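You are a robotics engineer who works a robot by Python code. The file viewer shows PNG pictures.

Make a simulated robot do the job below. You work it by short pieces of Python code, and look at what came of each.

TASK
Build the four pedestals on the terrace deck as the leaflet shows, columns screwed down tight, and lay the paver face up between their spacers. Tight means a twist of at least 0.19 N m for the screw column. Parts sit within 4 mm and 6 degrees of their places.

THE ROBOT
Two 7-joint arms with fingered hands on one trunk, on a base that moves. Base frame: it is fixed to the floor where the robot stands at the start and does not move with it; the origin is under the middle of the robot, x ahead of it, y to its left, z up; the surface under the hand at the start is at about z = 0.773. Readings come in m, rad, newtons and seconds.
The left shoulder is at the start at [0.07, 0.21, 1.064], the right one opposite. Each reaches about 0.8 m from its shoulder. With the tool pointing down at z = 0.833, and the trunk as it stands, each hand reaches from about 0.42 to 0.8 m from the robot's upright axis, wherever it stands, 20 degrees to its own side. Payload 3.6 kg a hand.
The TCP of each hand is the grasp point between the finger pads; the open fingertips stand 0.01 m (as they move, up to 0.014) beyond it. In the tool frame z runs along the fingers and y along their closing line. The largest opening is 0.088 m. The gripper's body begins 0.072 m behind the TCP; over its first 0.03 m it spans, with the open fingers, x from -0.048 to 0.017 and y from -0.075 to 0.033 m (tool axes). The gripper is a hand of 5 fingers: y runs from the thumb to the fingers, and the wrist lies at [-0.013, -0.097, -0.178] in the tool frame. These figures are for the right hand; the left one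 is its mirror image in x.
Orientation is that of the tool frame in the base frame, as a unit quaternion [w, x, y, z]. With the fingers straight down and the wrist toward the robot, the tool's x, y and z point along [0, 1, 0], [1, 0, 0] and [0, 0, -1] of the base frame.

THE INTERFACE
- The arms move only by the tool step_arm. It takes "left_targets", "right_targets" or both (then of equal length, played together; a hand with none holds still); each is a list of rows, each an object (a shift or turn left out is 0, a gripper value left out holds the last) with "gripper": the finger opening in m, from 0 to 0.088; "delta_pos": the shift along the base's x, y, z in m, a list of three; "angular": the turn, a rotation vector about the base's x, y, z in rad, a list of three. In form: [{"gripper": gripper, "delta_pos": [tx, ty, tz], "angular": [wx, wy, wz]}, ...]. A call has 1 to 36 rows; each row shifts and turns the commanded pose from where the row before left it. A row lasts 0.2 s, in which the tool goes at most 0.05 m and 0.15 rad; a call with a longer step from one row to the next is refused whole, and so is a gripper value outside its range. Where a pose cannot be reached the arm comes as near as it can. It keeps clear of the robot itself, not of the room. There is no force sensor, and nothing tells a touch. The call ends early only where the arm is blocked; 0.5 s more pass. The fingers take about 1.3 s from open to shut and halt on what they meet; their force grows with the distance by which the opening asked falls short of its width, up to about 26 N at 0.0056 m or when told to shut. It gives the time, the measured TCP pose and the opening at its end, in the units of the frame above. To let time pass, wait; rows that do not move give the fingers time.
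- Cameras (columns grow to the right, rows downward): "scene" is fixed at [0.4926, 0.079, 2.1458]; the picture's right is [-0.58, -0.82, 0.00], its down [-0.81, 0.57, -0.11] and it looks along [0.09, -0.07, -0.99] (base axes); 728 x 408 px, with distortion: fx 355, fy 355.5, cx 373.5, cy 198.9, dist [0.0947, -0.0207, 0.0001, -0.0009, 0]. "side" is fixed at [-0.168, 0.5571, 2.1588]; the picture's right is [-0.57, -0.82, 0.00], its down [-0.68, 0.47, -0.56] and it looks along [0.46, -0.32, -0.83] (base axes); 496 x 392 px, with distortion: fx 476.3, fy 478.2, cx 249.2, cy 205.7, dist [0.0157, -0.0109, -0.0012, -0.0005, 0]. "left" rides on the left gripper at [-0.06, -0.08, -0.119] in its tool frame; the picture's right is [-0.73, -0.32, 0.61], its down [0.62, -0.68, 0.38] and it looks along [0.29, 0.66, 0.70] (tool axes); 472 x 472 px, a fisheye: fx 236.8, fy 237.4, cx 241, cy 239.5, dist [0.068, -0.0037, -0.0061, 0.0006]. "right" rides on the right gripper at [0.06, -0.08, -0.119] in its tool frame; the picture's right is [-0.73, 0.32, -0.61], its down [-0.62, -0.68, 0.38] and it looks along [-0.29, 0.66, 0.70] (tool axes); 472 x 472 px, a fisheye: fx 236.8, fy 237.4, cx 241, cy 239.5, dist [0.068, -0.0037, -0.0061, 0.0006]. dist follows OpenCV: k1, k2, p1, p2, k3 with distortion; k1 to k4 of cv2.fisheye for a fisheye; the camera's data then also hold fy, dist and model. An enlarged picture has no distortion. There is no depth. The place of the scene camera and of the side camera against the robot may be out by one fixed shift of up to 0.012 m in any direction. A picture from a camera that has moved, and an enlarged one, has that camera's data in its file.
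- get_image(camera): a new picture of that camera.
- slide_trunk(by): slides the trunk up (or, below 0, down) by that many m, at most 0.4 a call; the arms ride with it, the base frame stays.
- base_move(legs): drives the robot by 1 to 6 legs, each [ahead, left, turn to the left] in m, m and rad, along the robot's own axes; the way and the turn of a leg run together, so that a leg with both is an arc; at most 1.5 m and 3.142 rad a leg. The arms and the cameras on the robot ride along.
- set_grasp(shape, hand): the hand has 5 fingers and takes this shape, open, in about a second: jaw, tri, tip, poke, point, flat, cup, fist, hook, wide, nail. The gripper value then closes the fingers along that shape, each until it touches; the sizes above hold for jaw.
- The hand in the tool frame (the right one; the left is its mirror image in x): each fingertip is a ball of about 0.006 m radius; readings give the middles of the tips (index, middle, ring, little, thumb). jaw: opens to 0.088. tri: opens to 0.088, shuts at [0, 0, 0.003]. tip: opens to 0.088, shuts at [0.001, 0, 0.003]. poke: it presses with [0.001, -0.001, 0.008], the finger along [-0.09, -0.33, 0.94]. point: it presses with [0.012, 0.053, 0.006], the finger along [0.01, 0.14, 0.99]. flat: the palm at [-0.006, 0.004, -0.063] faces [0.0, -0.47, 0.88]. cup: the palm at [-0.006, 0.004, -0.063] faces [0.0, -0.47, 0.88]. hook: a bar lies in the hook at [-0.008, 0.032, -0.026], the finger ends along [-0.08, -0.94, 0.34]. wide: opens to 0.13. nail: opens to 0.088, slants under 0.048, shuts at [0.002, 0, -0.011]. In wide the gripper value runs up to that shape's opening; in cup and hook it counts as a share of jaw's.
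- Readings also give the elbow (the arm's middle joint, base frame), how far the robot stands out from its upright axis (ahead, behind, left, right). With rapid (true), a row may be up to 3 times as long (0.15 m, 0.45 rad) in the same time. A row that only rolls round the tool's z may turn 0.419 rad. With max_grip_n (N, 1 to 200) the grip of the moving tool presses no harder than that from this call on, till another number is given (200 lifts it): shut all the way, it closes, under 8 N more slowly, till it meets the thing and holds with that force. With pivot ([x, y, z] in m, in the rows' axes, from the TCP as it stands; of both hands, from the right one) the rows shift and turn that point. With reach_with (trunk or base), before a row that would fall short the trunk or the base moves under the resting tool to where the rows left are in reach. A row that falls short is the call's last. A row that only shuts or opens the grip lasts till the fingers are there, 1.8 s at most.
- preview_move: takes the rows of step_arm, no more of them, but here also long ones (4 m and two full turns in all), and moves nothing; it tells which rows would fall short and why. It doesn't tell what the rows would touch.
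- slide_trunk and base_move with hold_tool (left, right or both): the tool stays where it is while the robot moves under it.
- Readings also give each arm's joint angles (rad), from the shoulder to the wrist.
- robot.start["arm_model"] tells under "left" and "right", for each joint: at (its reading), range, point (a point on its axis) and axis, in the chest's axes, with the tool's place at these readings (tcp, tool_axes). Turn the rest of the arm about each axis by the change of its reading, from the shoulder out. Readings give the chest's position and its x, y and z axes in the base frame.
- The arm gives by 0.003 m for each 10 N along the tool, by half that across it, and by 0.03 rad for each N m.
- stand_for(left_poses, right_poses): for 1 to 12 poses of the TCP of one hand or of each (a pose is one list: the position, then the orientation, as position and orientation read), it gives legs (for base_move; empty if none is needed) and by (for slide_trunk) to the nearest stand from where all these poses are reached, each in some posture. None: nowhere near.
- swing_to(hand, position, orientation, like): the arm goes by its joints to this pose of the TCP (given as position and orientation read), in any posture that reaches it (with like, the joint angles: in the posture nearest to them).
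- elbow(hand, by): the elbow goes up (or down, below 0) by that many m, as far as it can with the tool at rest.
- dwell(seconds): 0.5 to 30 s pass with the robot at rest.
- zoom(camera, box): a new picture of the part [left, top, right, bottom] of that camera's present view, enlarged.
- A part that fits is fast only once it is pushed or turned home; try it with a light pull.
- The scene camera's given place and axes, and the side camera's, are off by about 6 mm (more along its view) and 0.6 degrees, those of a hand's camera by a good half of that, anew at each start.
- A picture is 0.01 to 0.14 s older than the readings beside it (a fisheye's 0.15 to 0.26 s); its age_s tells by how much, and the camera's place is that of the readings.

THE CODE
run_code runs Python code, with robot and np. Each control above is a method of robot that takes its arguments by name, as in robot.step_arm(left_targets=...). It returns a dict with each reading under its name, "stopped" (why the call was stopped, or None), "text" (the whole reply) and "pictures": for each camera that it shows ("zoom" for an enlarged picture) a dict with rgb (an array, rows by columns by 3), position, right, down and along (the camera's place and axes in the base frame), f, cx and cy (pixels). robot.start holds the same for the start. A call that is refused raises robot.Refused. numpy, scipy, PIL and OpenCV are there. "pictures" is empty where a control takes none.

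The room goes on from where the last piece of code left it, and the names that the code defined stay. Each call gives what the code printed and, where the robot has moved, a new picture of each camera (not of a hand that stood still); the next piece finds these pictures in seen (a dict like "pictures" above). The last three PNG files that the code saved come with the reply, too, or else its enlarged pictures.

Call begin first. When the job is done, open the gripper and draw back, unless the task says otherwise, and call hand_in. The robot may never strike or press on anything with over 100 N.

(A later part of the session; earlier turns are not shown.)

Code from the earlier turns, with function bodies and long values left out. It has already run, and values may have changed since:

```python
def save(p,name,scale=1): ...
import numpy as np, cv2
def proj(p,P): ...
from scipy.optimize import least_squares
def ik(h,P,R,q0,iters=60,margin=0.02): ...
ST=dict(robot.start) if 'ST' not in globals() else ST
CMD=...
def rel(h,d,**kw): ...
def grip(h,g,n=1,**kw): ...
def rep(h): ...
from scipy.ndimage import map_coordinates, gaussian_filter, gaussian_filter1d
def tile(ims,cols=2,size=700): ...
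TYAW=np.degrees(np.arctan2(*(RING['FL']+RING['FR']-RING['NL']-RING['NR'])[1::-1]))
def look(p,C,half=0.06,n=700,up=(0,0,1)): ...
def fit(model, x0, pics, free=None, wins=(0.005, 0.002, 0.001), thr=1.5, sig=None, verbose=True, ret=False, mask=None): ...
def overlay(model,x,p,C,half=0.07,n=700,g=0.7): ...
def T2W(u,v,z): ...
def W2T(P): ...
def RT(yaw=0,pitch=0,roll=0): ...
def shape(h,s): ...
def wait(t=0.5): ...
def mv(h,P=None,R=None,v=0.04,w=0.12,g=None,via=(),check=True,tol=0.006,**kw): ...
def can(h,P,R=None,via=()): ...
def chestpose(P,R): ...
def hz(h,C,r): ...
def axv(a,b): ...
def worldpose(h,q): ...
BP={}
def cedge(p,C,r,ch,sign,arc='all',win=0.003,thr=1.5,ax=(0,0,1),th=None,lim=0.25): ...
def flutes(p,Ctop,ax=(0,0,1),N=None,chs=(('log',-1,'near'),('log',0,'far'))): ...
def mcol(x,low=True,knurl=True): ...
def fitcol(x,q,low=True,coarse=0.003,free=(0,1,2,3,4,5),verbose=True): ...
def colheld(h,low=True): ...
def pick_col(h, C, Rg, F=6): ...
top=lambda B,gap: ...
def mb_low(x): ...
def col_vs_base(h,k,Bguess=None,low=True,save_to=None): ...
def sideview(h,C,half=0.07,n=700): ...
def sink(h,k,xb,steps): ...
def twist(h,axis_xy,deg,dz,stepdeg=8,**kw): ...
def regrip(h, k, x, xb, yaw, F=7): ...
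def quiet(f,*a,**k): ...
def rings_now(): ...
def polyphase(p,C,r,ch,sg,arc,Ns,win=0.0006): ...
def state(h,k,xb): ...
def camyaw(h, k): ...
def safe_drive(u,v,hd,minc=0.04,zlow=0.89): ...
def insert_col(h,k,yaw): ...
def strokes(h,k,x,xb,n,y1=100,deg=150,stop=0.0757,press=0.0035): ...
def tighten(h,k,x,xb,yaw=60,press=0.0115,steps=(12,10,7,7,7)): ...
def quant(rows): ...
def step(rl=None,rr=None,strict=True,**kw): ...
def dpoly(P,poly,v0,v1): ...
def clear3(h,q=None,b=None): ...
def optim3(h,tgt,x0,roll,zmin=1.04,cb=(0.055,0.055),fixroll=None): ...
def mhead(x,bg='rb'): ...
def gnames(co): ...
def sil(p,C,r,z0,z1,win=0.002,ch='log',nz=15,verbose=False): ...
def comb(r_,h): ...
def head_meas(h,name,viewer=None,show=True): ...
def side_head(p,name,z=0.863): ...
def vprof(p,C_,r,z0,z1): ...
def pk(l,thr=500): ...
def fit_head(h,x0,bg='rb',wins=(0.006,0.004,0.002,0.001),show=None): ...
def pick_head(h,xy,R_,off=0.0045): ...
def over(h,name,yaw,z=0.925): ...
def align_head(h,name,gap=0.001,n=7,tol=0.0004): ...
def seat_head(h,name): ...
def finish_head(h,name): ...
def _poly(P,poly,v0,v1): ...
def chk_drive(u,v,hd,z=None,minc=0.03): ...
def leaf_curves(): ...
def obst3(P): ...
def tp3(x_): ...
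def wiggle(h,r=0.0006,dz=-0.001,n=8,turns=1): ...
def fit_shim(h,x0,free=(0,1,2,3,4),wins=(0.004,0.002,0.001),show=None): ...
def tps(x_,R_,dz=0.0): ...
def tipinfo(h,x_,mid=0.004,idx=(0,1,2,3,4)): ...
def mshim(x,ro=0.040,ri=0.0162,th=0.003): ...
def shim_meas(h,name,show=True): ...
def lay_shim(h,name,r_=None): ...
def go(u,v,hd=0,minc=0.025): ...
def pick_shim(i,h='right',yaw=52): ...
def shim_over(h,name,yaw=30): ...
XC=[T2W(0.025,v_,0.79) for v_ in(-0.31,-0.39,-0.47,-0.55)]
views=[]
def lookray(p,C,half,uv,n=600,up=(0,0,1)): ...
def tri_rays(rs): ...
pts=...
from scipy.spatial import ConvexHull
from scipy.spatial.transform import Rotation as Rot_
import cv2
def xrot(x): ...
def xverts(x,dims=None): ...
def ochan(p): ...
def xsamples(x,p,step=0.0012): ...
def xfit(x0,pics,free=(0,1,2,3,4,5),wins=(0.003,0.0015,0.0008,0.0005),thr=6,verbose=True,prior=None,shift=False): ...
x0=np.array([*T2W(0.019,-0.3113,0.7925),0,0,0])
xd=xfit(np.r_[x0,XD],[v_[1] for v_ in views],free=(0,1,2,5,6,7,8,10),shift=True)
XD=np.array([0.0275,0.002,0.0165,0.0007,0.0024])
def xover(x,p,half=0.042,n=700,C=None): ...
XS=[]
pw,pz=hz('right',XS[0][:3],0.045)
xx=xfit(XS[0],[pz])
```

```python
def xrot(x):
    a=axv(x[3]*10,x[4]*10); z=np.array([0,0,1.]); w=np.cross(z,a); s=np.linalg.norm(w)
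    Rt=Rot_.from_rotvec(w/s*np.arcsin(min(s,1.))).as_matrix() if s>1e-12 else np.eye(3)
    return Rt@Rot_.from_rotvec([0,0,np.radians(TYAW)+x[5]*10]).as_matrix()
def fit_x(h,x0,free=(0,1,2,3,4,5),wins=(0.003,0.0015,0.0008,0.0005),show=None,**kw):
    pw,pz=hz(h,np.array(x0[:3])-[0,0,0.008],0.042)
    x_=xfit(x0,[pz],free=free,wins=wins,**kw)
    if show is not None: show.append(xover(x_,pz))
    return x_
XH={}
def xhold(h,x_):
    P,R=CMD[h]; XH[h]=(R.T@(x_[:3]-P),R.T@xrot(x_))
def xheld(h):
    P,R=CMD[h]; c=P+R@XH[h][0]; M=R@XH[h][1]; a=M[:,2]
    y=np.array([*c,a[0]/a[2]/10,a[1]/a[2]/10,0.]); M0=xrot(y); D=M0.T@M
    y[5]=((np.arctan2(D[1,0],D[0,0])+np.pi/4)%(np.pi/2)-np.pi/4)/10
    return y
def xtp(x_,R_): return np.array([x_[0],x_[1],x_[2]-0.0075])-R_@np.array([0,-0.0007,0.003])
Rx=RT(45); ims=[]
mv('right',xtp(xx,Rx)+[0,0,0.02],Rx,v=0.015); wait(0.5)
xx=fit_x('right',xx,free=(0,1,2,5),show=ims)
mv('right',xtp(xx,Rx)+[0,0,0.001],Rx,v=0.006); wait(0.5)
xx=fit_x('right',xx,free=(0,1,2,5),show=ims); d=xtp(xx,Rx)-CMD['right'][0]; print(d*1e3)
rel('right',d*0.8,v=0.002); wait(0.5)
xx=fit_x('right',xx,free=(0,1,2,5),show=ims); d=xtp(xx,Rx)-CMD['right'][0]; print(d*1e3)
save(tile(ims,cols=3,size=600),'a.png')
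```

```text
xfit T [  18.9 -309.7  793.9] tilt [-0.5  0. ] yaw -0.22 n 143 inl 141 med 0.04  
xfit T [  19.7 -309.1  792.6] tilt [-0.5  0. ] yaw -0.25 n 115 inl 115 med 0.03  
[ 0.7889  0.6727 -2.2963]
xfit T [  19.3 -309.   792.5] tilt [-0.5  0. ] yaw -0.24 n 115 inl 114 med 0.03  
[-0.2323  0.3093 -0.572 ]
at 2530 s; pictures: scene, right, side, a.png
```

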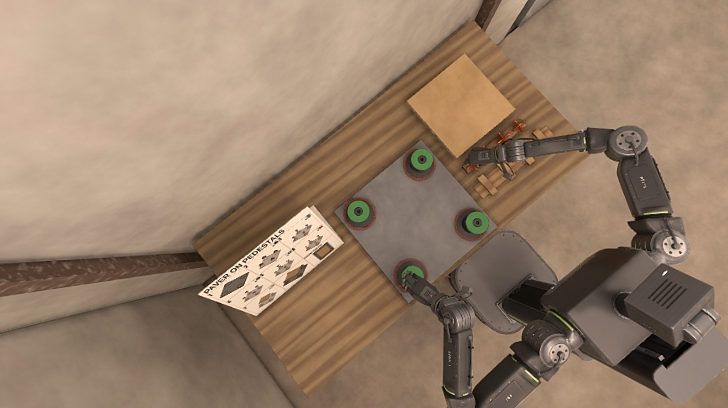

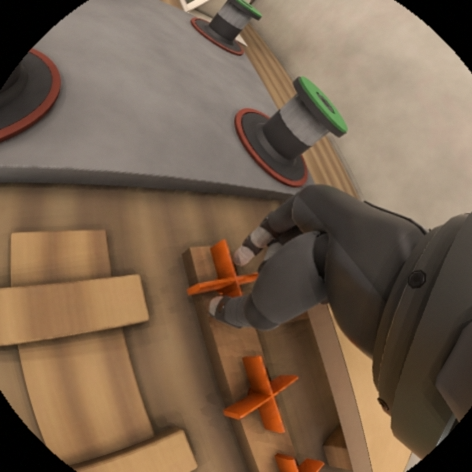

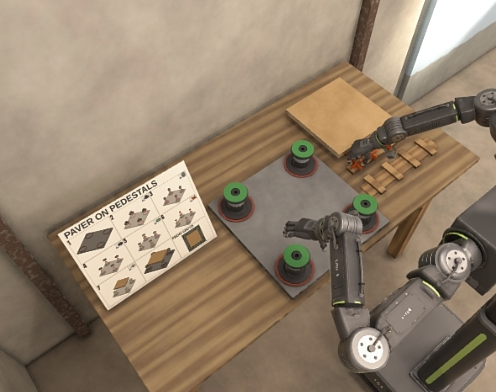

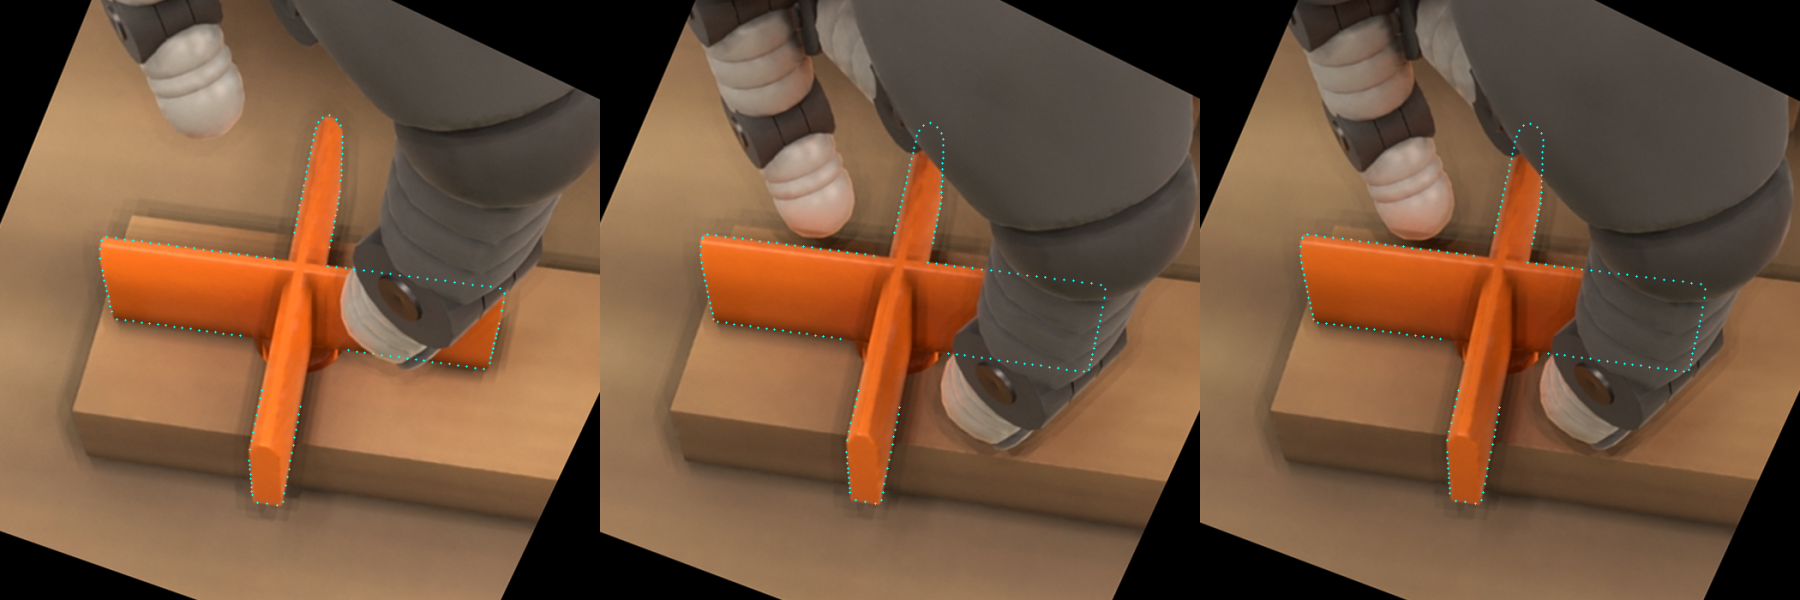

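```python
ims=[]
grip('right',0.002,n=3,max_grip_n=4); wait(0.7); print(ST['right_grip_width'],ST['right_fingertips'][0],ST['right_fingertips'][4])
xx=fit_x('right',xx,show=ims); xhold('right',xx); print(XH['right'][0])
rel('right',[0,0,0.005],v=0.002); wait(0.5)
xx=fit_x('right',xheld('right'),wins=(0.004,0.002,0.001,0.0005),show=ims); print((xx-xheld('right'))[:3]*1e3)
save(tile(ims,cols=3,size=600),'a.png')
```

```text
0.0044 [0.0011, 0.0104, 0.0036] [0.0004, -0.009, 0.0033]
xfit T [  19.4 -307.5  792.7] tilt [-0.8  0.5] yaw 1.57 n 130 inl 128 med 0.03  
[ 0.0013  0.0005 -0.0041]
xfit T [  19.5 -306.9  797.5] tilt [-1.2  4.4] yaw 2.10 n 134 inl 132 med 0.03  
[-0.0339  0.5995 -0.1651]
at 2534 s; pictures: scene, right, side, a.png
```

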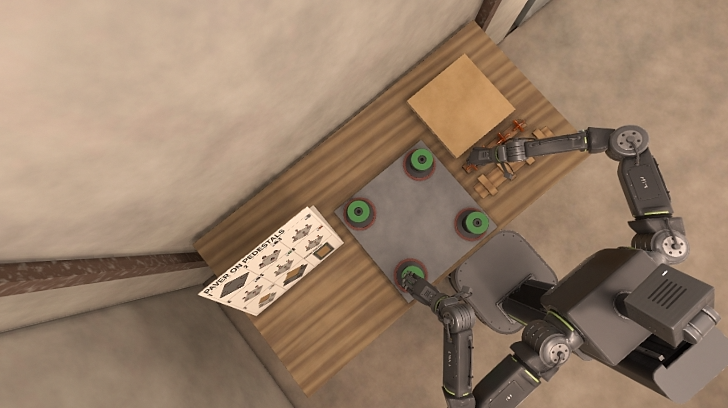

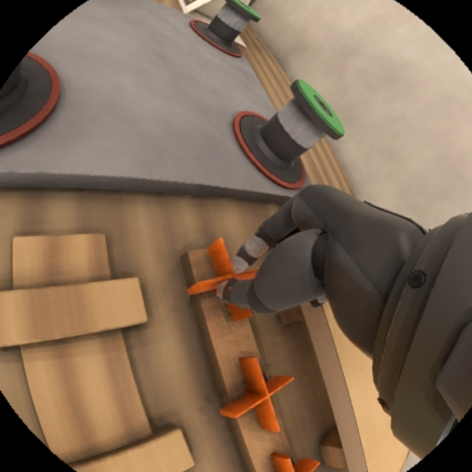

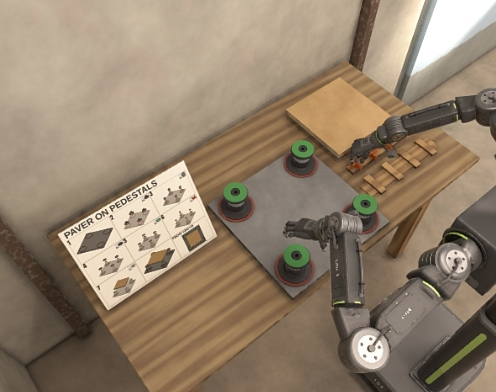

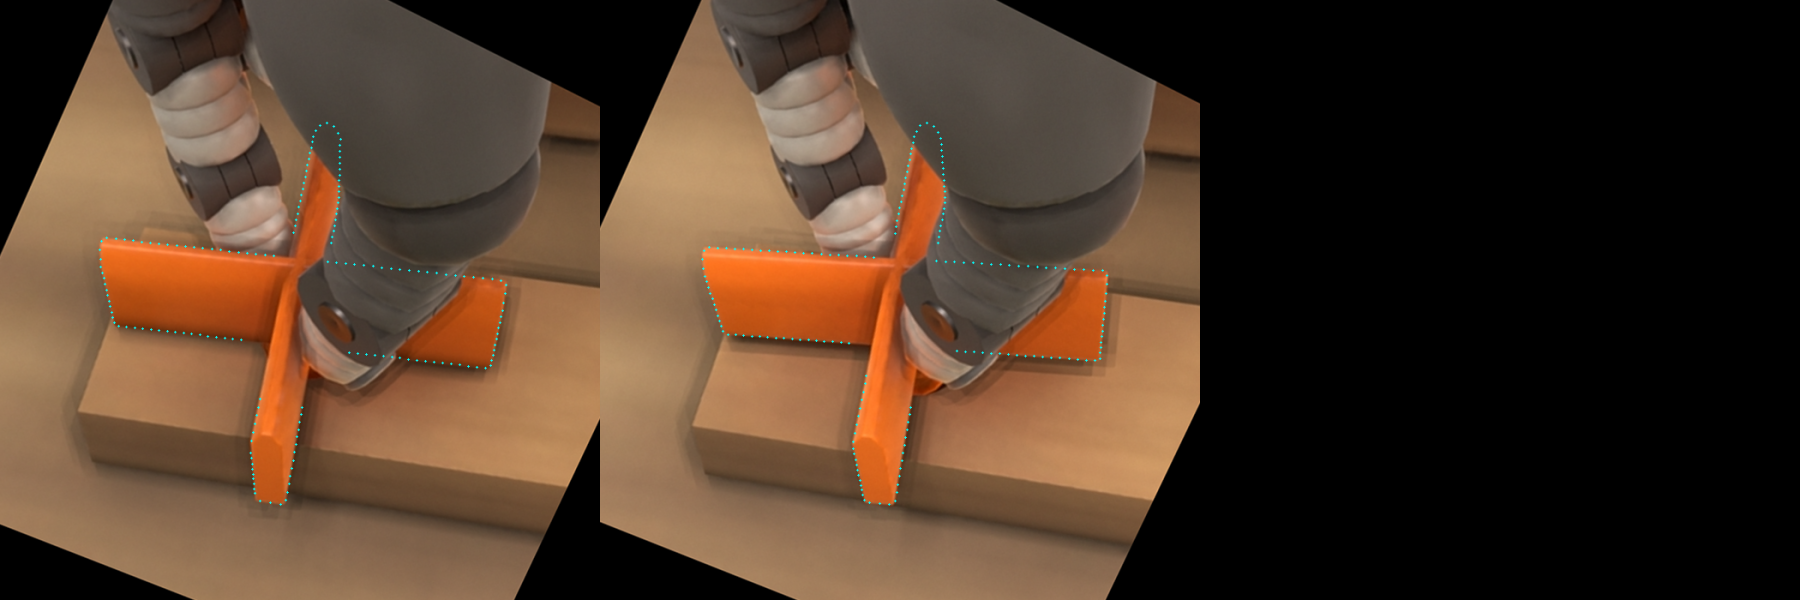

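```python
ims=[]
xhold('right',xx)
rel('right',[0,-0.001,0.005],v=0.002); wait(0.5)
xx=fit_x('right',xheld('right'),wins=(0.004,0.002,0.001,0.0005),show=ims); xhold('right',xx)
rel('right',[0,0,0.012],v=0.003); wait(0.5)
xx=fit_x('right',xheld('right'),wins=(0.004,0.002,0.001,0.0005),show=ims); xhold('right',xx)
rel('right',[0,0,0.03],v=0.01); wait(0.5)
xx=fit_x('right',xheld('right'),wins=(0.004,0.002,0.001,0.0005),show=ims); xhold('right',xx); print(XH['right'][0])
pw,pz=hz('right',T2W(0.019,-0.311,0.775),0.04); ims.append(look(pz,T2W(0.019,-0.311,0.775),0.04))
pw,pz=hz('left',xx[:3],0.05); ims.append(look(pz,xx[:3]-[0,0,0.01],0.04))
save(tile(ims,cols=3,size=600),'a.png')
```

```text
xfit T [  19.3 -307.5  802.7] tilt [0.8 3.4] yaw -0.99 n 129 inl 128 med 0.02  
xfit T [  18.8 -308.4  814.5] tilt [-1.6  1.1] yaw -0.57 n 124 inl 124 med 0.02  
xfit T [  18.9 -308.3  844.5] tilt [-1.6  1. ] yaw -0.52 n 119 inl 119 med 0.02  
[ 0.0018  0.0003 -0.0039]
Traceback (most recent call last):
  File "code169", line 11, in <module>
    pw,pz=hz('left',xx[:3],0.05); ims.append(look(pz,xx[:3]-[0,0,0.01],0.04))
          ~~^^^^^^^^^^^^^^^^^^^^
TypeError: 'NoneType' object is not subscriptable
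at 2539 s; pictures: scene, right, side, 3059_zoom.png, 3064_zoom.png, 3066_zoom.png
```

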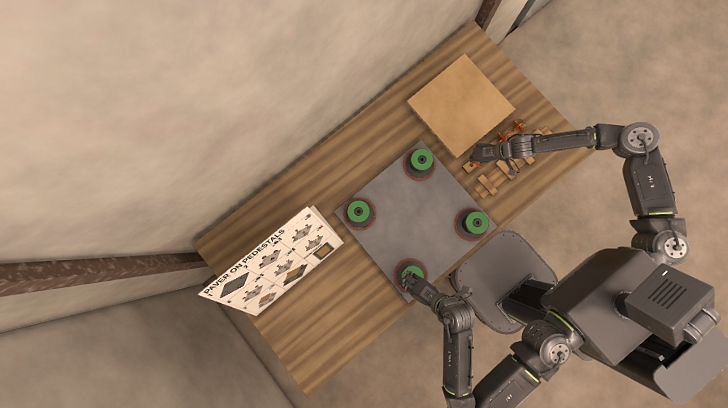

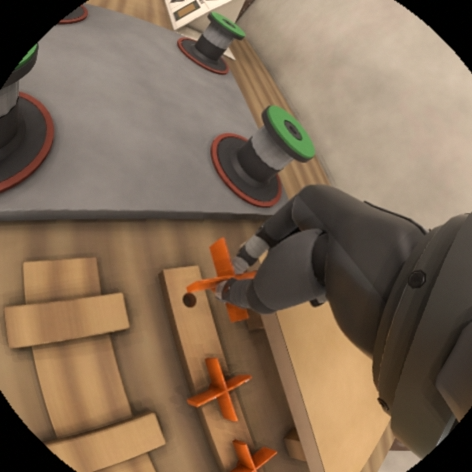

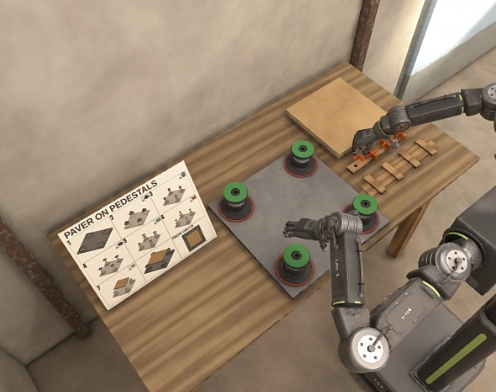

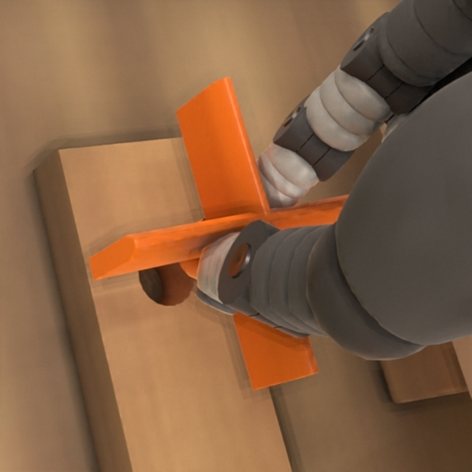

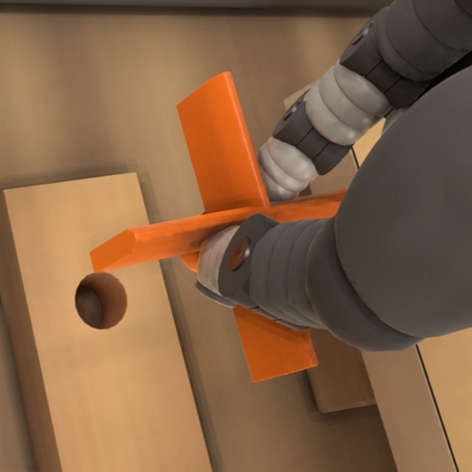

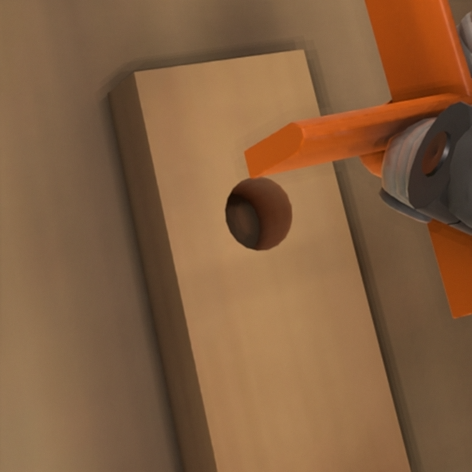

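```python
rel('right',[0,0,0.09],v=0.025)
go(-0.68,-0.25)
def xpose(h,C,yaw_tool):
    """tool pose that puts the cross top centre at C, level, blades on table axes, tool yaw near yaw_tool"""
    c,M=XH[h]; best_=None
    for k in range(4):
        Mw=Rot_.from_rotvec([0,0,np.radians(TYAW+90*k)]).as_matrix(); R=Mw@M.T
        d=np.trace(R@RT(yaw_tool).T)
        if best_ is None or d>best_[0]: best_=(d,R)
    R=best_[1]; return np.array(C)-R@c,R
P,R=xpose('right',[*BP['NR'][:2],0.915],45)
mv('right',P+[0,0,0.02],R,v=0.025); mv('right',P,R,v=0.015)
Pv=T2W(-0.235,0.055,0.915); Rv_=RT(-70,40)
via=[(T2W(-0.26,0.07,0.98),RT(-30)),(T2W(-0.24,0.055,0.98),RT(-60,30))]
print(can('left',Pv,Rv_,via=via))
q_=ik('left',*chestpose(Pv,Rv_),np.array([0.69,1.33,-0.93,1.47,2.84,-1.09,-1.73])); print(q_)
print(clear3('left',q_[0] if isinstance(q_,tuple) else q_))
```

```text
{'sheet': (0.31, 'left', 'tips'), 'strut': (0.34, 'left', 'tips'), 'foot': (0.317, 'left', 'tips'), 'ped': (0.104, 'left', 'tips'), 'wall': (0.395, 'right', 'fing'), 'body': (0.242,)}
base now [-0.6802 -0.2514] head -0.00 z 1.1058
left hand would fall short: row 3 (row 3: joint 5 at its end (1 is at the shoulder); short by 0.031 m and 0.122 rad; another posture of the arm reaches the last pose; with reach_with the robot looks for a place from which the rows are in reach)
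False
(array([ 0.279 ,  1.4303, -0.5182,  1.6873,  2.8409, -1.0043, -1.6853]), np.float64(6.11904546416428e-05))
{'sheet': (0.387, 'wrist2'), 'strut': (0.408, 'wrist'), 'foot': (0.387, 'wrist2'), 'ped': (0.061, 'thumb'), 'wall': (0.668, 'fing')}
at 2545 s; pictures: scene, right, left, side
```

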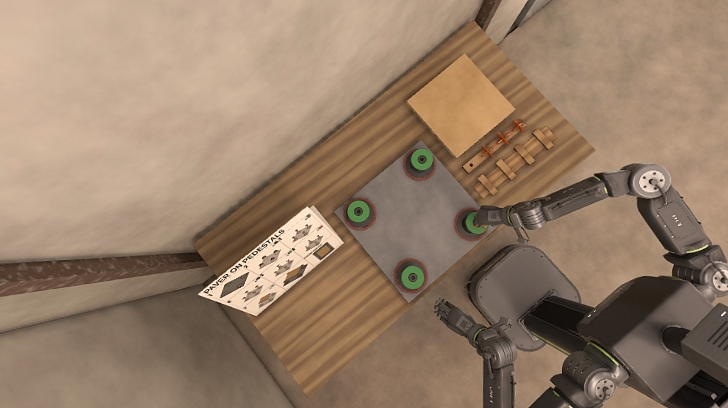

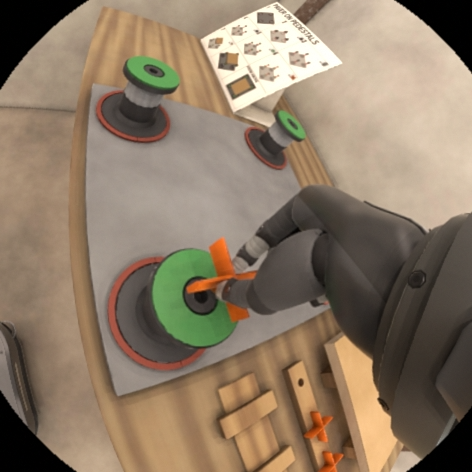

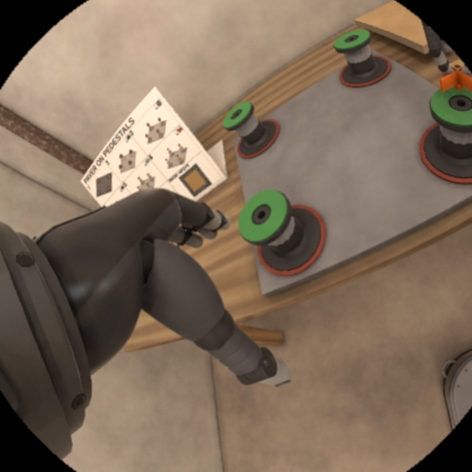

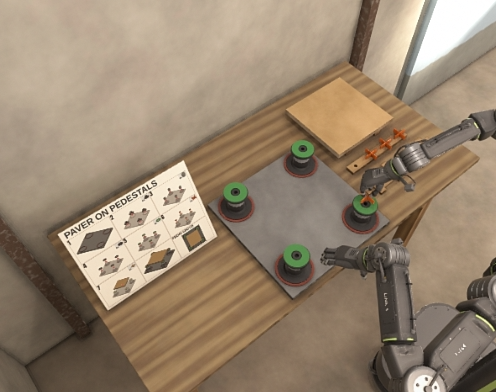

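```python
found=None
for (u_,v_,z_,yaw,pit) in [(-0.25,0.04,0.89,-60,35),(-0.26,0.03,0.89,-50,35),(-0.27,0.02,0.89,-45,30),(-0.27,0.02,0.89,-35,30),(-0.27,0.02,0.88,-35,20)]:
    Pv=T2W(u_,v_,z_); Rv_=RT(yaw,pit); via=[(T2W(u_,v_,0.96),RT(yaw*0.7,pit*0.5))]
    if can('left',Pv,Rv_,via=via): found=(u_,v_,z_,yaw,pit); break
print(found)
if found:
    mv('left',Pv,Rv_,via=via); wait(0.5); rep('left'); print(clear3('left'))
    xx=fit_x('right',xheld('right'),show=(ims:=[])); xhold('right',xx)
    pw,pl_=hz('left',xx[:3]-[0,0,0.02],0.05)
    xl=xfit(xx,[pl_],wins=(0.005,0.003,0.0015,0.0008,0.0005))
    ims.append(xover(xl,pl_,0.045,C=xl[:3]-[0,0,0.025]))
    save(tile(ims),'a.png')
```

```text
(-0.25, 0.04, 0.89, -60, 35)
left cmd [ 0.232  -0.0775  0.89  ] yaw -55.6 err mm [ 1.9  1.4 -0.1] deg [ 0.21 -0.16 -0.06] fk-cmd [ 0.5  1.  -0.5] grip 0.0995 q [-0.54  2.   -0.21  1.91  0.66  0.78  0.66] chestz 1.106
{'sheet': (0.409, 'palm'), 'strut': (0.441, 'wrist2'), 'foot': (0.409, 'palm'), 'ped': (0.079, 'palm'), 'wall': (0.679, 'fing')}
xfit T [-151.9 -151.5  915.2] tilt [0.7 1. ] yaw 0.59 n 125 inl 124 med 0.02  
xfit T [-154.9 -148.5  913.2] tilt [1.3 1. ] yaw 0.71 n 69 inl 68 med 0.02
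at 2551 s; pictures: scene, left, side, a.png
```

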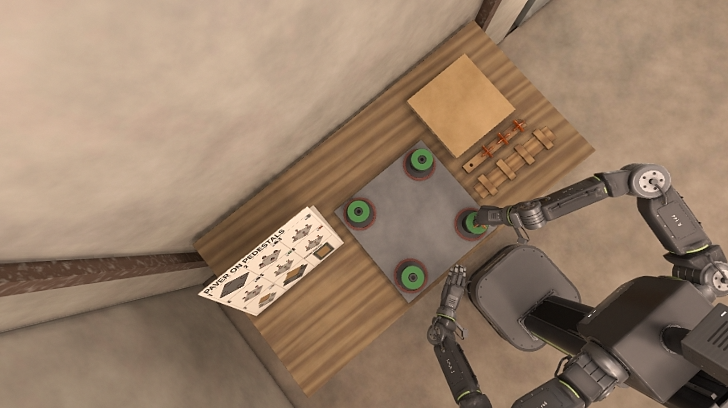

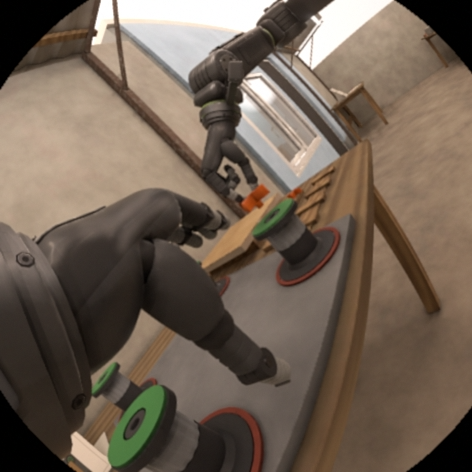

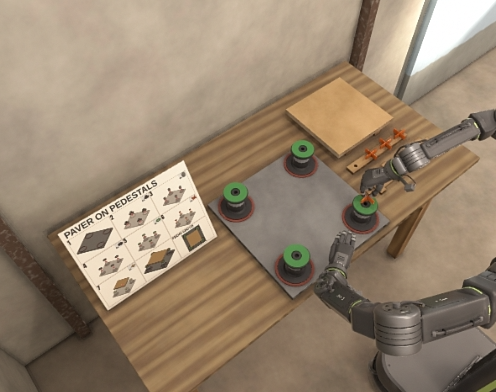

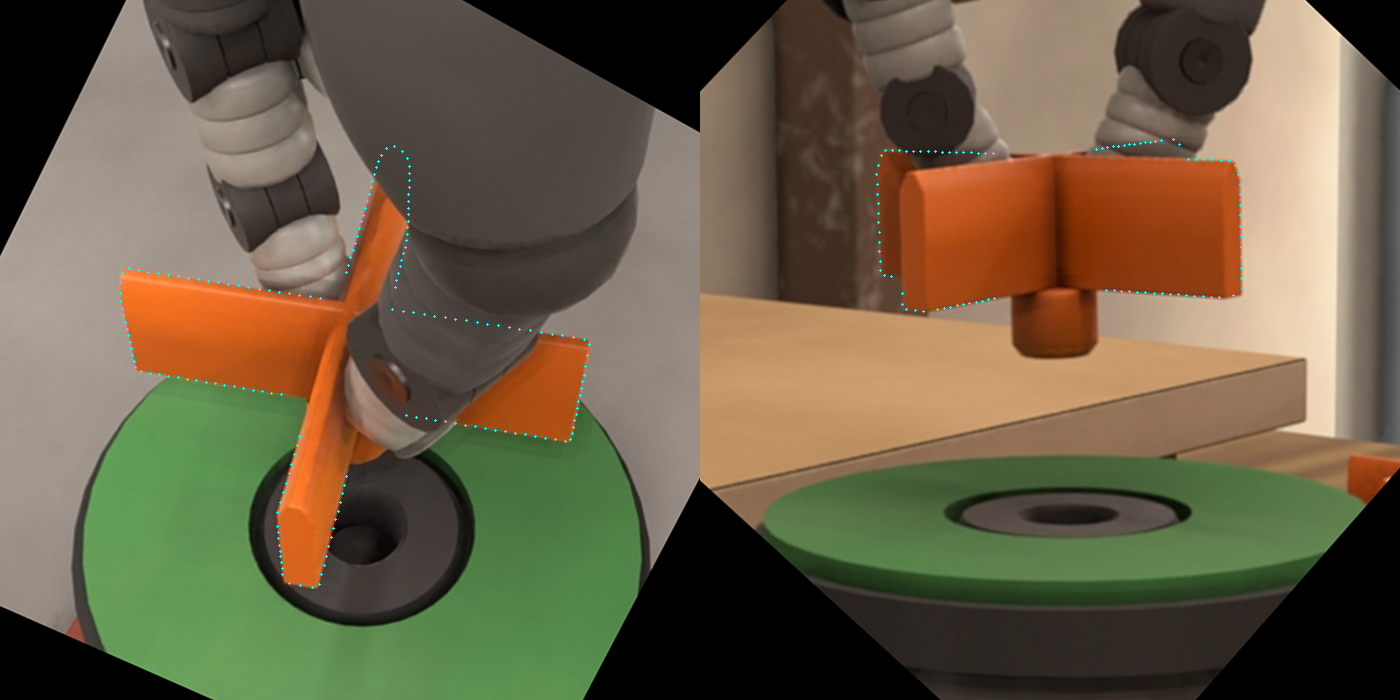

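```python
ZU=np.array([0,0,1.])
def mboss(x):
    c=np.array(x[:3])   # top of boss
    return [(c,0.0139,'log',-1,'all',ZU),(c,0.0065,'log',1,'all',ZU),(c-0.011*ZU,0.0418,'log',0,'near',ZU)]
def x_meas(h,name,show=True,viewer=None):
    C_=np.array([*BP[name][:2],0.85])
    pw,pz=hz(h,C_,0.075)
    xb_=fit(mb_low,np.array([*BP[name][:2],0.7795,0,0]),[pz],free=(0,1,2),wins=(0.005,0.003,0.002,0.001),verbose=False)
    xh=fit(mboss,np.array([*xb_[:2],xb_[2]+0.0859]),[pz],free=(0,1),wins=(0.002,0.001,0.0005),verbose=False)
    x_=xheld(h)
    pw,pq=hz(h,x_[:3]-[0,0,0.015],0.045)
    xh=fit(mboss,xh,[pq,pz],free=(0,1),wins=(0.001,0.0005),verbose=False)
    x_=xfit(x_,[pq],verbose=False)
    pin=x_[:3]-0.025*xrot(x_)[:,2]; d=pin-xh
    print('base',xb_[:3].round(4),'head-base',((xh-xb_[:3])[:2]*1e3).round(2),'pin-hole mm',(d[:2]*1e3).round(2),'gap %.1f'%(d[2]*1e3),'tilt',np.degrees(x_[3:5]*10).round(1),'yaw %.2f'%np.degrees(x_[5]*10))
    r=dict(x=x_,xh=xh,xb=xb_,off=d[:2],gap=d[2],pz=pz,pq=pq)
    ims=[xover(x_,pq,0.045),overlay(mboss,xh,pq,x_[:3]-[0,0,0.015],0.045)]
    if viewer:
        Cv=np.array([*BP[name][:2],0.872]); pw,pv=hz(viewer,Cv,0.05); ims.append(look(pv,Cv,0.045)); r['pv']=pv
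    if show: save(tile(ims,cols=3,size=600),'a.png')
    return r
r_=x_meas('right','NR',show=False); xhold('right',r_['x'])
P,R=xpose('right',r_['xh']+[0,0,0.025+0.003],45)
mv('right',P,R,v=0.006); wait(0.5)
r_=x_meas('right','NR',viewer='left')
```

```text
base [ 0.3449 -0.2623  0.7804] head-base [-0.21 -0.41] pin-hole mm [-0.4   1.41] gap 23.8 tilt [0.7 1. ] yaw 0.59
base [ 0.3445 -0.2624  0.7805] head-base [-0.4 -0.3] pin-hole mm [ 0.38 -0.06] gap 3.0 tilt [0.2 0. ] yaw 0.08
at 2553 s; pictures: scene, right, side, a.png
```

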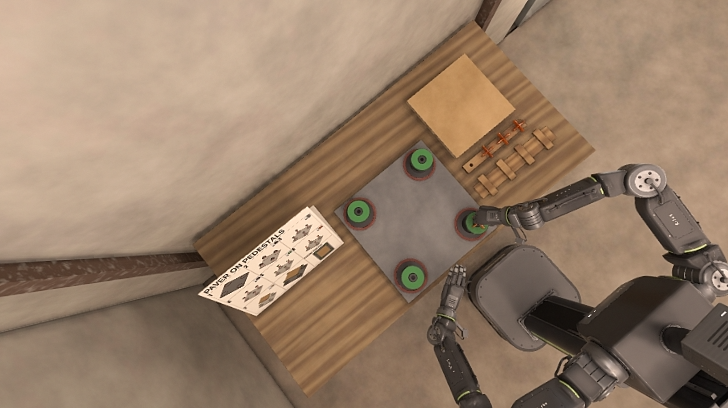

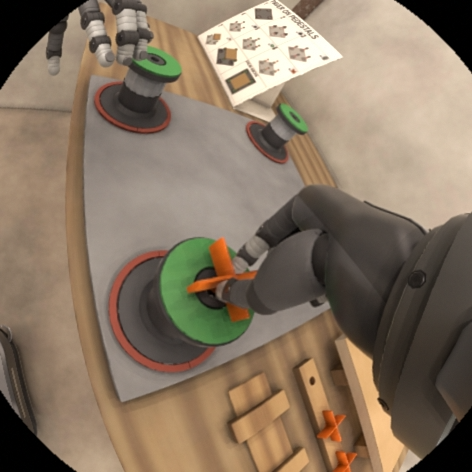

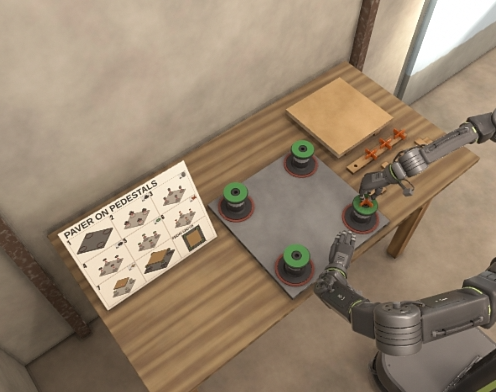

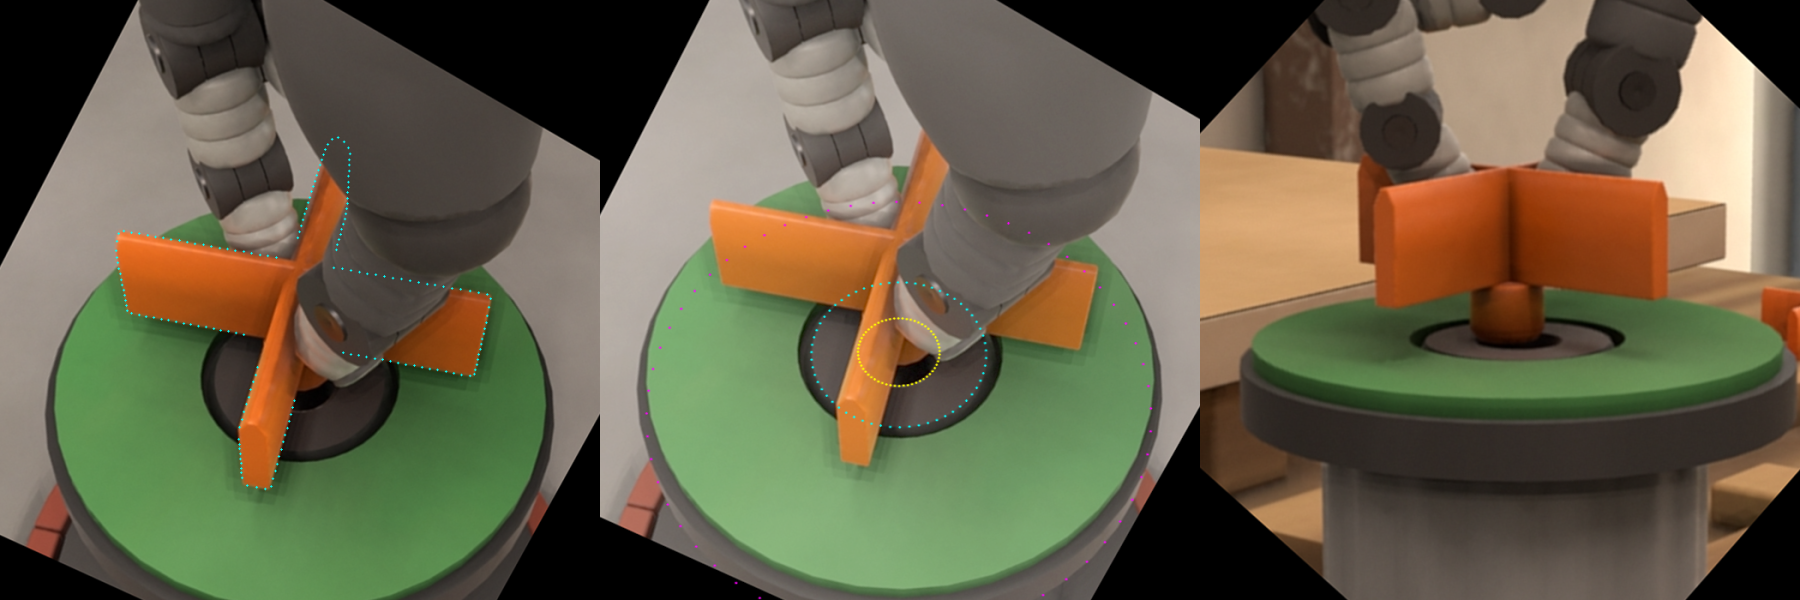

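```python
pv=r_['pv']; pq=r_['pq']; pz=r_['pz']
xl=xfit(r_['x'],[pv],wins=(0.005,0.003,0.0015,0.0008,0.0005))
def mtop(x):
    c=np.array(x[:3])
    return [(c,0.0139,'log',-1,'all',ZU),(c,0.0065,'log',1,'near',ZU),(c-0.011*ZU,0.0418,'log',0,'near',ZU),(c-0.003*ZU,0.0418,'log',0,'near',ZU)]
Cv=np.array([*BP['NR'][:2],0.86]); pw,pv2=hz('left',Cv,0.07)
hl=fit(mtop,r_['xh']+xl[:3]-r_['x'][:3],[pv2],wins=(0.004,0.002,0.001,0.0005))
sl=fit(mshim,np.array([*hl,0,0]),[pv2],free=(0,1,2),wins=(0.003,0.002,0.001))
hr=fit(mtop,r_['xh'].copy(),[pz,pq],wins=(0.002,0.001,0.0005))
sr=fit(mshim,np.array([*hr,0,0]),[pz,pq],free=(0,1,2),wins=(0.003,0.002,0.001))
print('left cam: cross-boss',((xl[:3]-hl)*1e3).round(2),'cross-shim',((xl[:3]-sl[:3])*1e3).round(2))
print('right cam: cross-boss',((r_['x'][:3]-hr)*1e3).round(2),'cross-shim',((r_['x'][:3]-sr[:3])*1e3).round(2),'boss-base',(hr-r_['xb'][:3])*1e3)
print(W2T(np.array(pv['position'])),W2T(np.array(pq['position'])))
save(tile([overlay(mtop,hl,pv2,Cv,0.05),xover(xl,pv,0.045),overlay(mtop,hr,pz,Cv,0.06)],cols=3,size=600),'a.png')
```

```text
xfit T [-153.8 -150.9  892.1] tilt [0.7 0.1] yaw 0.11 n 55 inl 54 med 0.02  
fit [ 0.3459 -0.2666  0.8647] n 181 inl 181 med mm 0.05
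fit [ 0.3452 -0.266   0.8652  0.      0.    ] n 263 inl 255 med mm 0.09
fit [ 0.344  -0.2627  0.867 ] n 198 inl 197 med mm 0.10
fit [ 0.3445 -0.2628  0.8669  0.      0.    ] n 385 inl 372 med mm 0.11
left cam: cross-boss [-3.35  6.2  27.4 ] cross-shim [-2.68  5.56 26.88]
right cam: cross-boss [ 0.6   0.03 27.44] cross-shim [ 0.13  0.07 27.54] boss-base [-0.5241 -0.3743 86.4932]
[-0.3674  0.1238  0.9399] [-0.2485 -0.1756  1.0114]
at 2553 s; pictures: a.png
```

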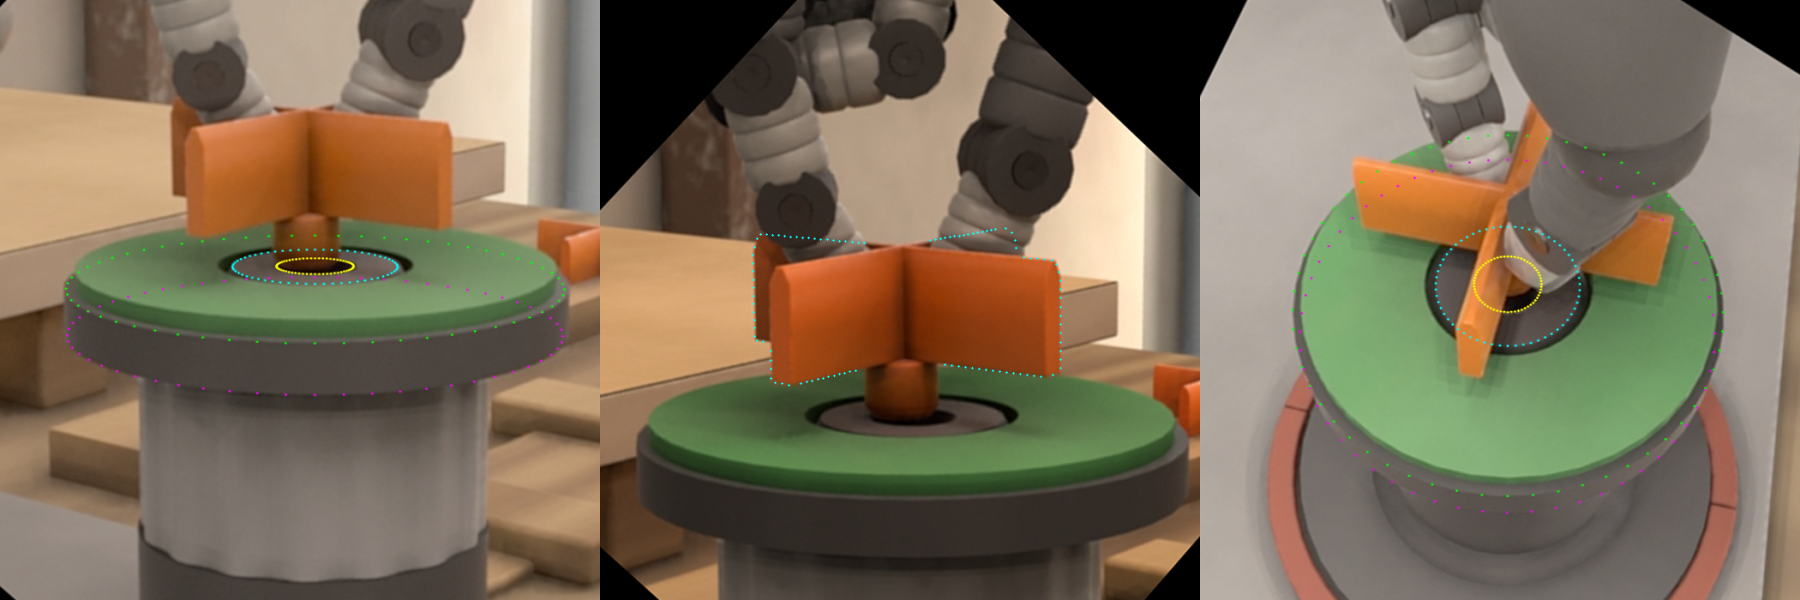

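```python
for s_ in(1.012,1.018,1.024):
    XD=np.array([0.0275,0.00196,0.0165,0.0007,0.0024])*s_
    a=xfit(xl,[pv],wins=(0.003,0.0015,0.0008,0.0005),verbose=False); b_=xfit(r_['x'],[pq],verbose=False)
    print(s_,'left',((a[:3]-hl)*1e3).round(2),'left(shim)',((a[:3]-sl[:3])*1e3).round(2),'right',((b_[:3]-hr)*1e3).round(2),((b_[:3]-r_['xh'])*1e3).round(2),np.degrees(b_[3:]*10).round(2))
```

```text
1.012 left [-0.69  4.05 25.42] left(shim) [-0.02  3.41 24.9 ] right [ 1.69  0.39 26.08] [ 1.57  0.31 26.67] [0.33 0.11 0.05]
1.018 left [ 0.89  2.13 25.13] left(shim) [ 1.56  1.49 24.61] right [ 2.26  0.56 25.38] [ 2.14  0.49 25.97] [0.32 0.11 0.05]
1.024 left [ 2.21  0.77 24.87] left(shim) [ 2.88  0.14 24.35] right [ 2.82  0.74 24.69] [ 2.7   0.67 25.28] [0.32 0.11 0.05]
at 2553 s; pictures: none, as the robot has not moved
```

```python
XD=np.array([0.0275,0.00196,0.0165,0.0007,0.0024])*1.019
PIN=0.0258
def x_meas(h,name,show=True,viewer=None):
    C_=np.array([*BP[name][:2],0.85])
    pw,pz=hz(h,C_,0.075)
    xb_=fit(mb_low,np.array([*BP[name][:2],0.7795,0,0]),[pz],free=(0,1,2),wins=(0.005,0.003,0.002,0.001),verbose=False)
    xh=fit(mtop,np.array([*xb_[:2],xb_[2]+0.0862]),[pz],free=(0,1),wins=(0.002,0.001,0.0005),verbose=False)
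    x_=xheld(h)
    pw,pq=hz(h,x_[:3]-[0,0,0.015],0.045)
    xh2=fit(mtop,xh,[pq,pz],wins=(0.001,0.0005),verbose=False)
    if abs(xh2[2]-xh[2])<0.0015: xh=(xh+xh2)/2
    x_=xfit(x_,[pq],verbose=False)
    pin=x_[:3]-PIN*xrot(x_)[:,2]; d=pin-xh
    print('base',xb_[:3].round(4),'boss-base',((xh-xb_[:3])*1e3).round(2),'pin-hole mm',(d[:2]*1e3).round(2),'gap %.1f'%(d[2]*1e3),'tilt',np.degrees(x_[3:5]*10).round(1),'yaw %.2f'%np.degrees(x_[5]*10))
    r=dict(x=x_,xh=xh,xb=xb_,off=d[:2],gap=d[2],pz=pz,pq=pq)
    ims=[xover(x_,pq,0.045),overlay(mboss,xh,pq,x_[:3]-[0,0,0.015],0.045)]
    if viewer:
        Cv=np.array([*BP[name][:2],0.872]); pw,pv=hz(viewer,Cv,0.05); ims.append(look(pv,Cv,0.045)); r['pv']=pv
    if show: save(tile(ims,cols=3,size=600),'a.png')
    return r
xhold('right',xfit(r_['x'],[pq]))
rel('right',[0,0,0.002],v=0.002); rel('right',[-0.0021,-0.0005,0],v=0.002); wait(0.5)
r_=x_meas('right','NR',viewer='left')
```

```text
xfit T [-150.2 -153.   892.3] tilt [0.3 0.1] yaw 0.05 n 128 inl 127 med 0.02  
base [ 0.3447 -0.2627  0.781 ] boss-base [-0.49 -0.39 86.06] pin-hole mm [-0.07  0.42] gap 1.4 tilt [0.3 0.1] yaw 0.06
at 2555 s; pictures: scene, side, a.png
```

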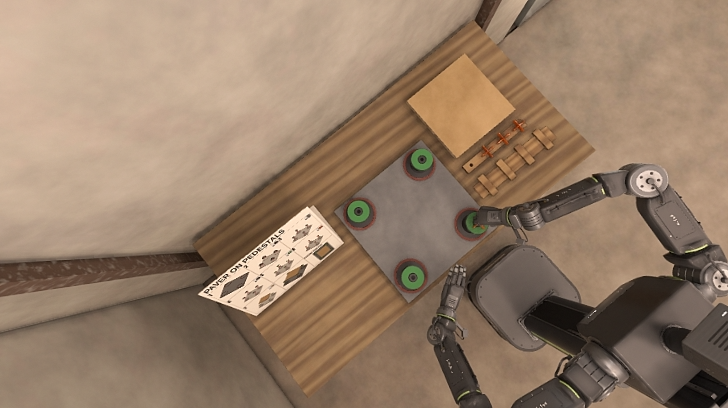

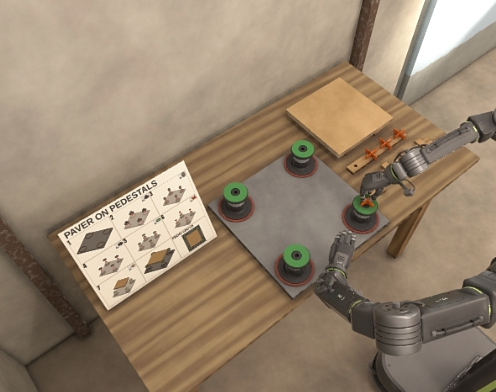

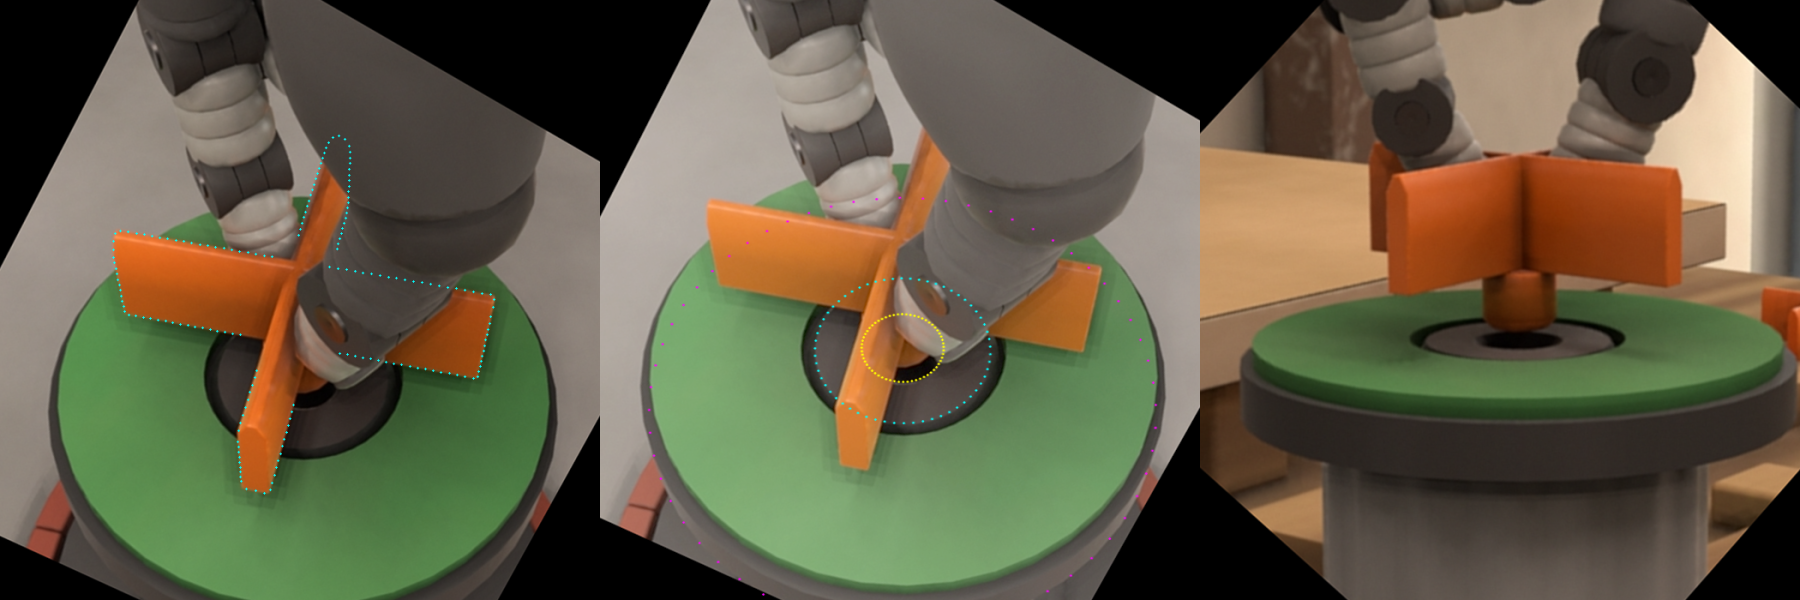

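```python
xhold('right',r_['x'])
for dz in(-0.0035,-0.003,-0.003):
    g0=r_['gap']
    rel('right',[0,-0.0001,dz],v=0.002); wait(0.5)
    r_=x_meas('right','NR',viewer='left'); xhold('right',r_['x'])
    if g0-r_['gap']<-dz*0.5: print('stuck'); break
```

```text
base [ 0.3448 -0.2621  0.7802] boss-base [-0.37 -0.33 85.69] pin-hole mm [-0.38 -0.31] gap -0.9 tilt [0.3 0.1] yaw 0.08
base [ 0.3445 -0.2624  0.78  ] boss-base [-0.39 -0.33 85.8 ] pin-hole mm [ 0.06 -0.13] gap -3.8 tilt [0.1 0. ] yaw 0.10
base [ 0.3444 -0.2621  0.7802] boss-base [-0.37 -0.32 85.61] pin-hole mm [ 0.14 -0.3 ] gap -6.9 tilt [ 0.3 -0.4] yaw 0.14
at 2559 s; pictures: scene, right, side, a.png
```

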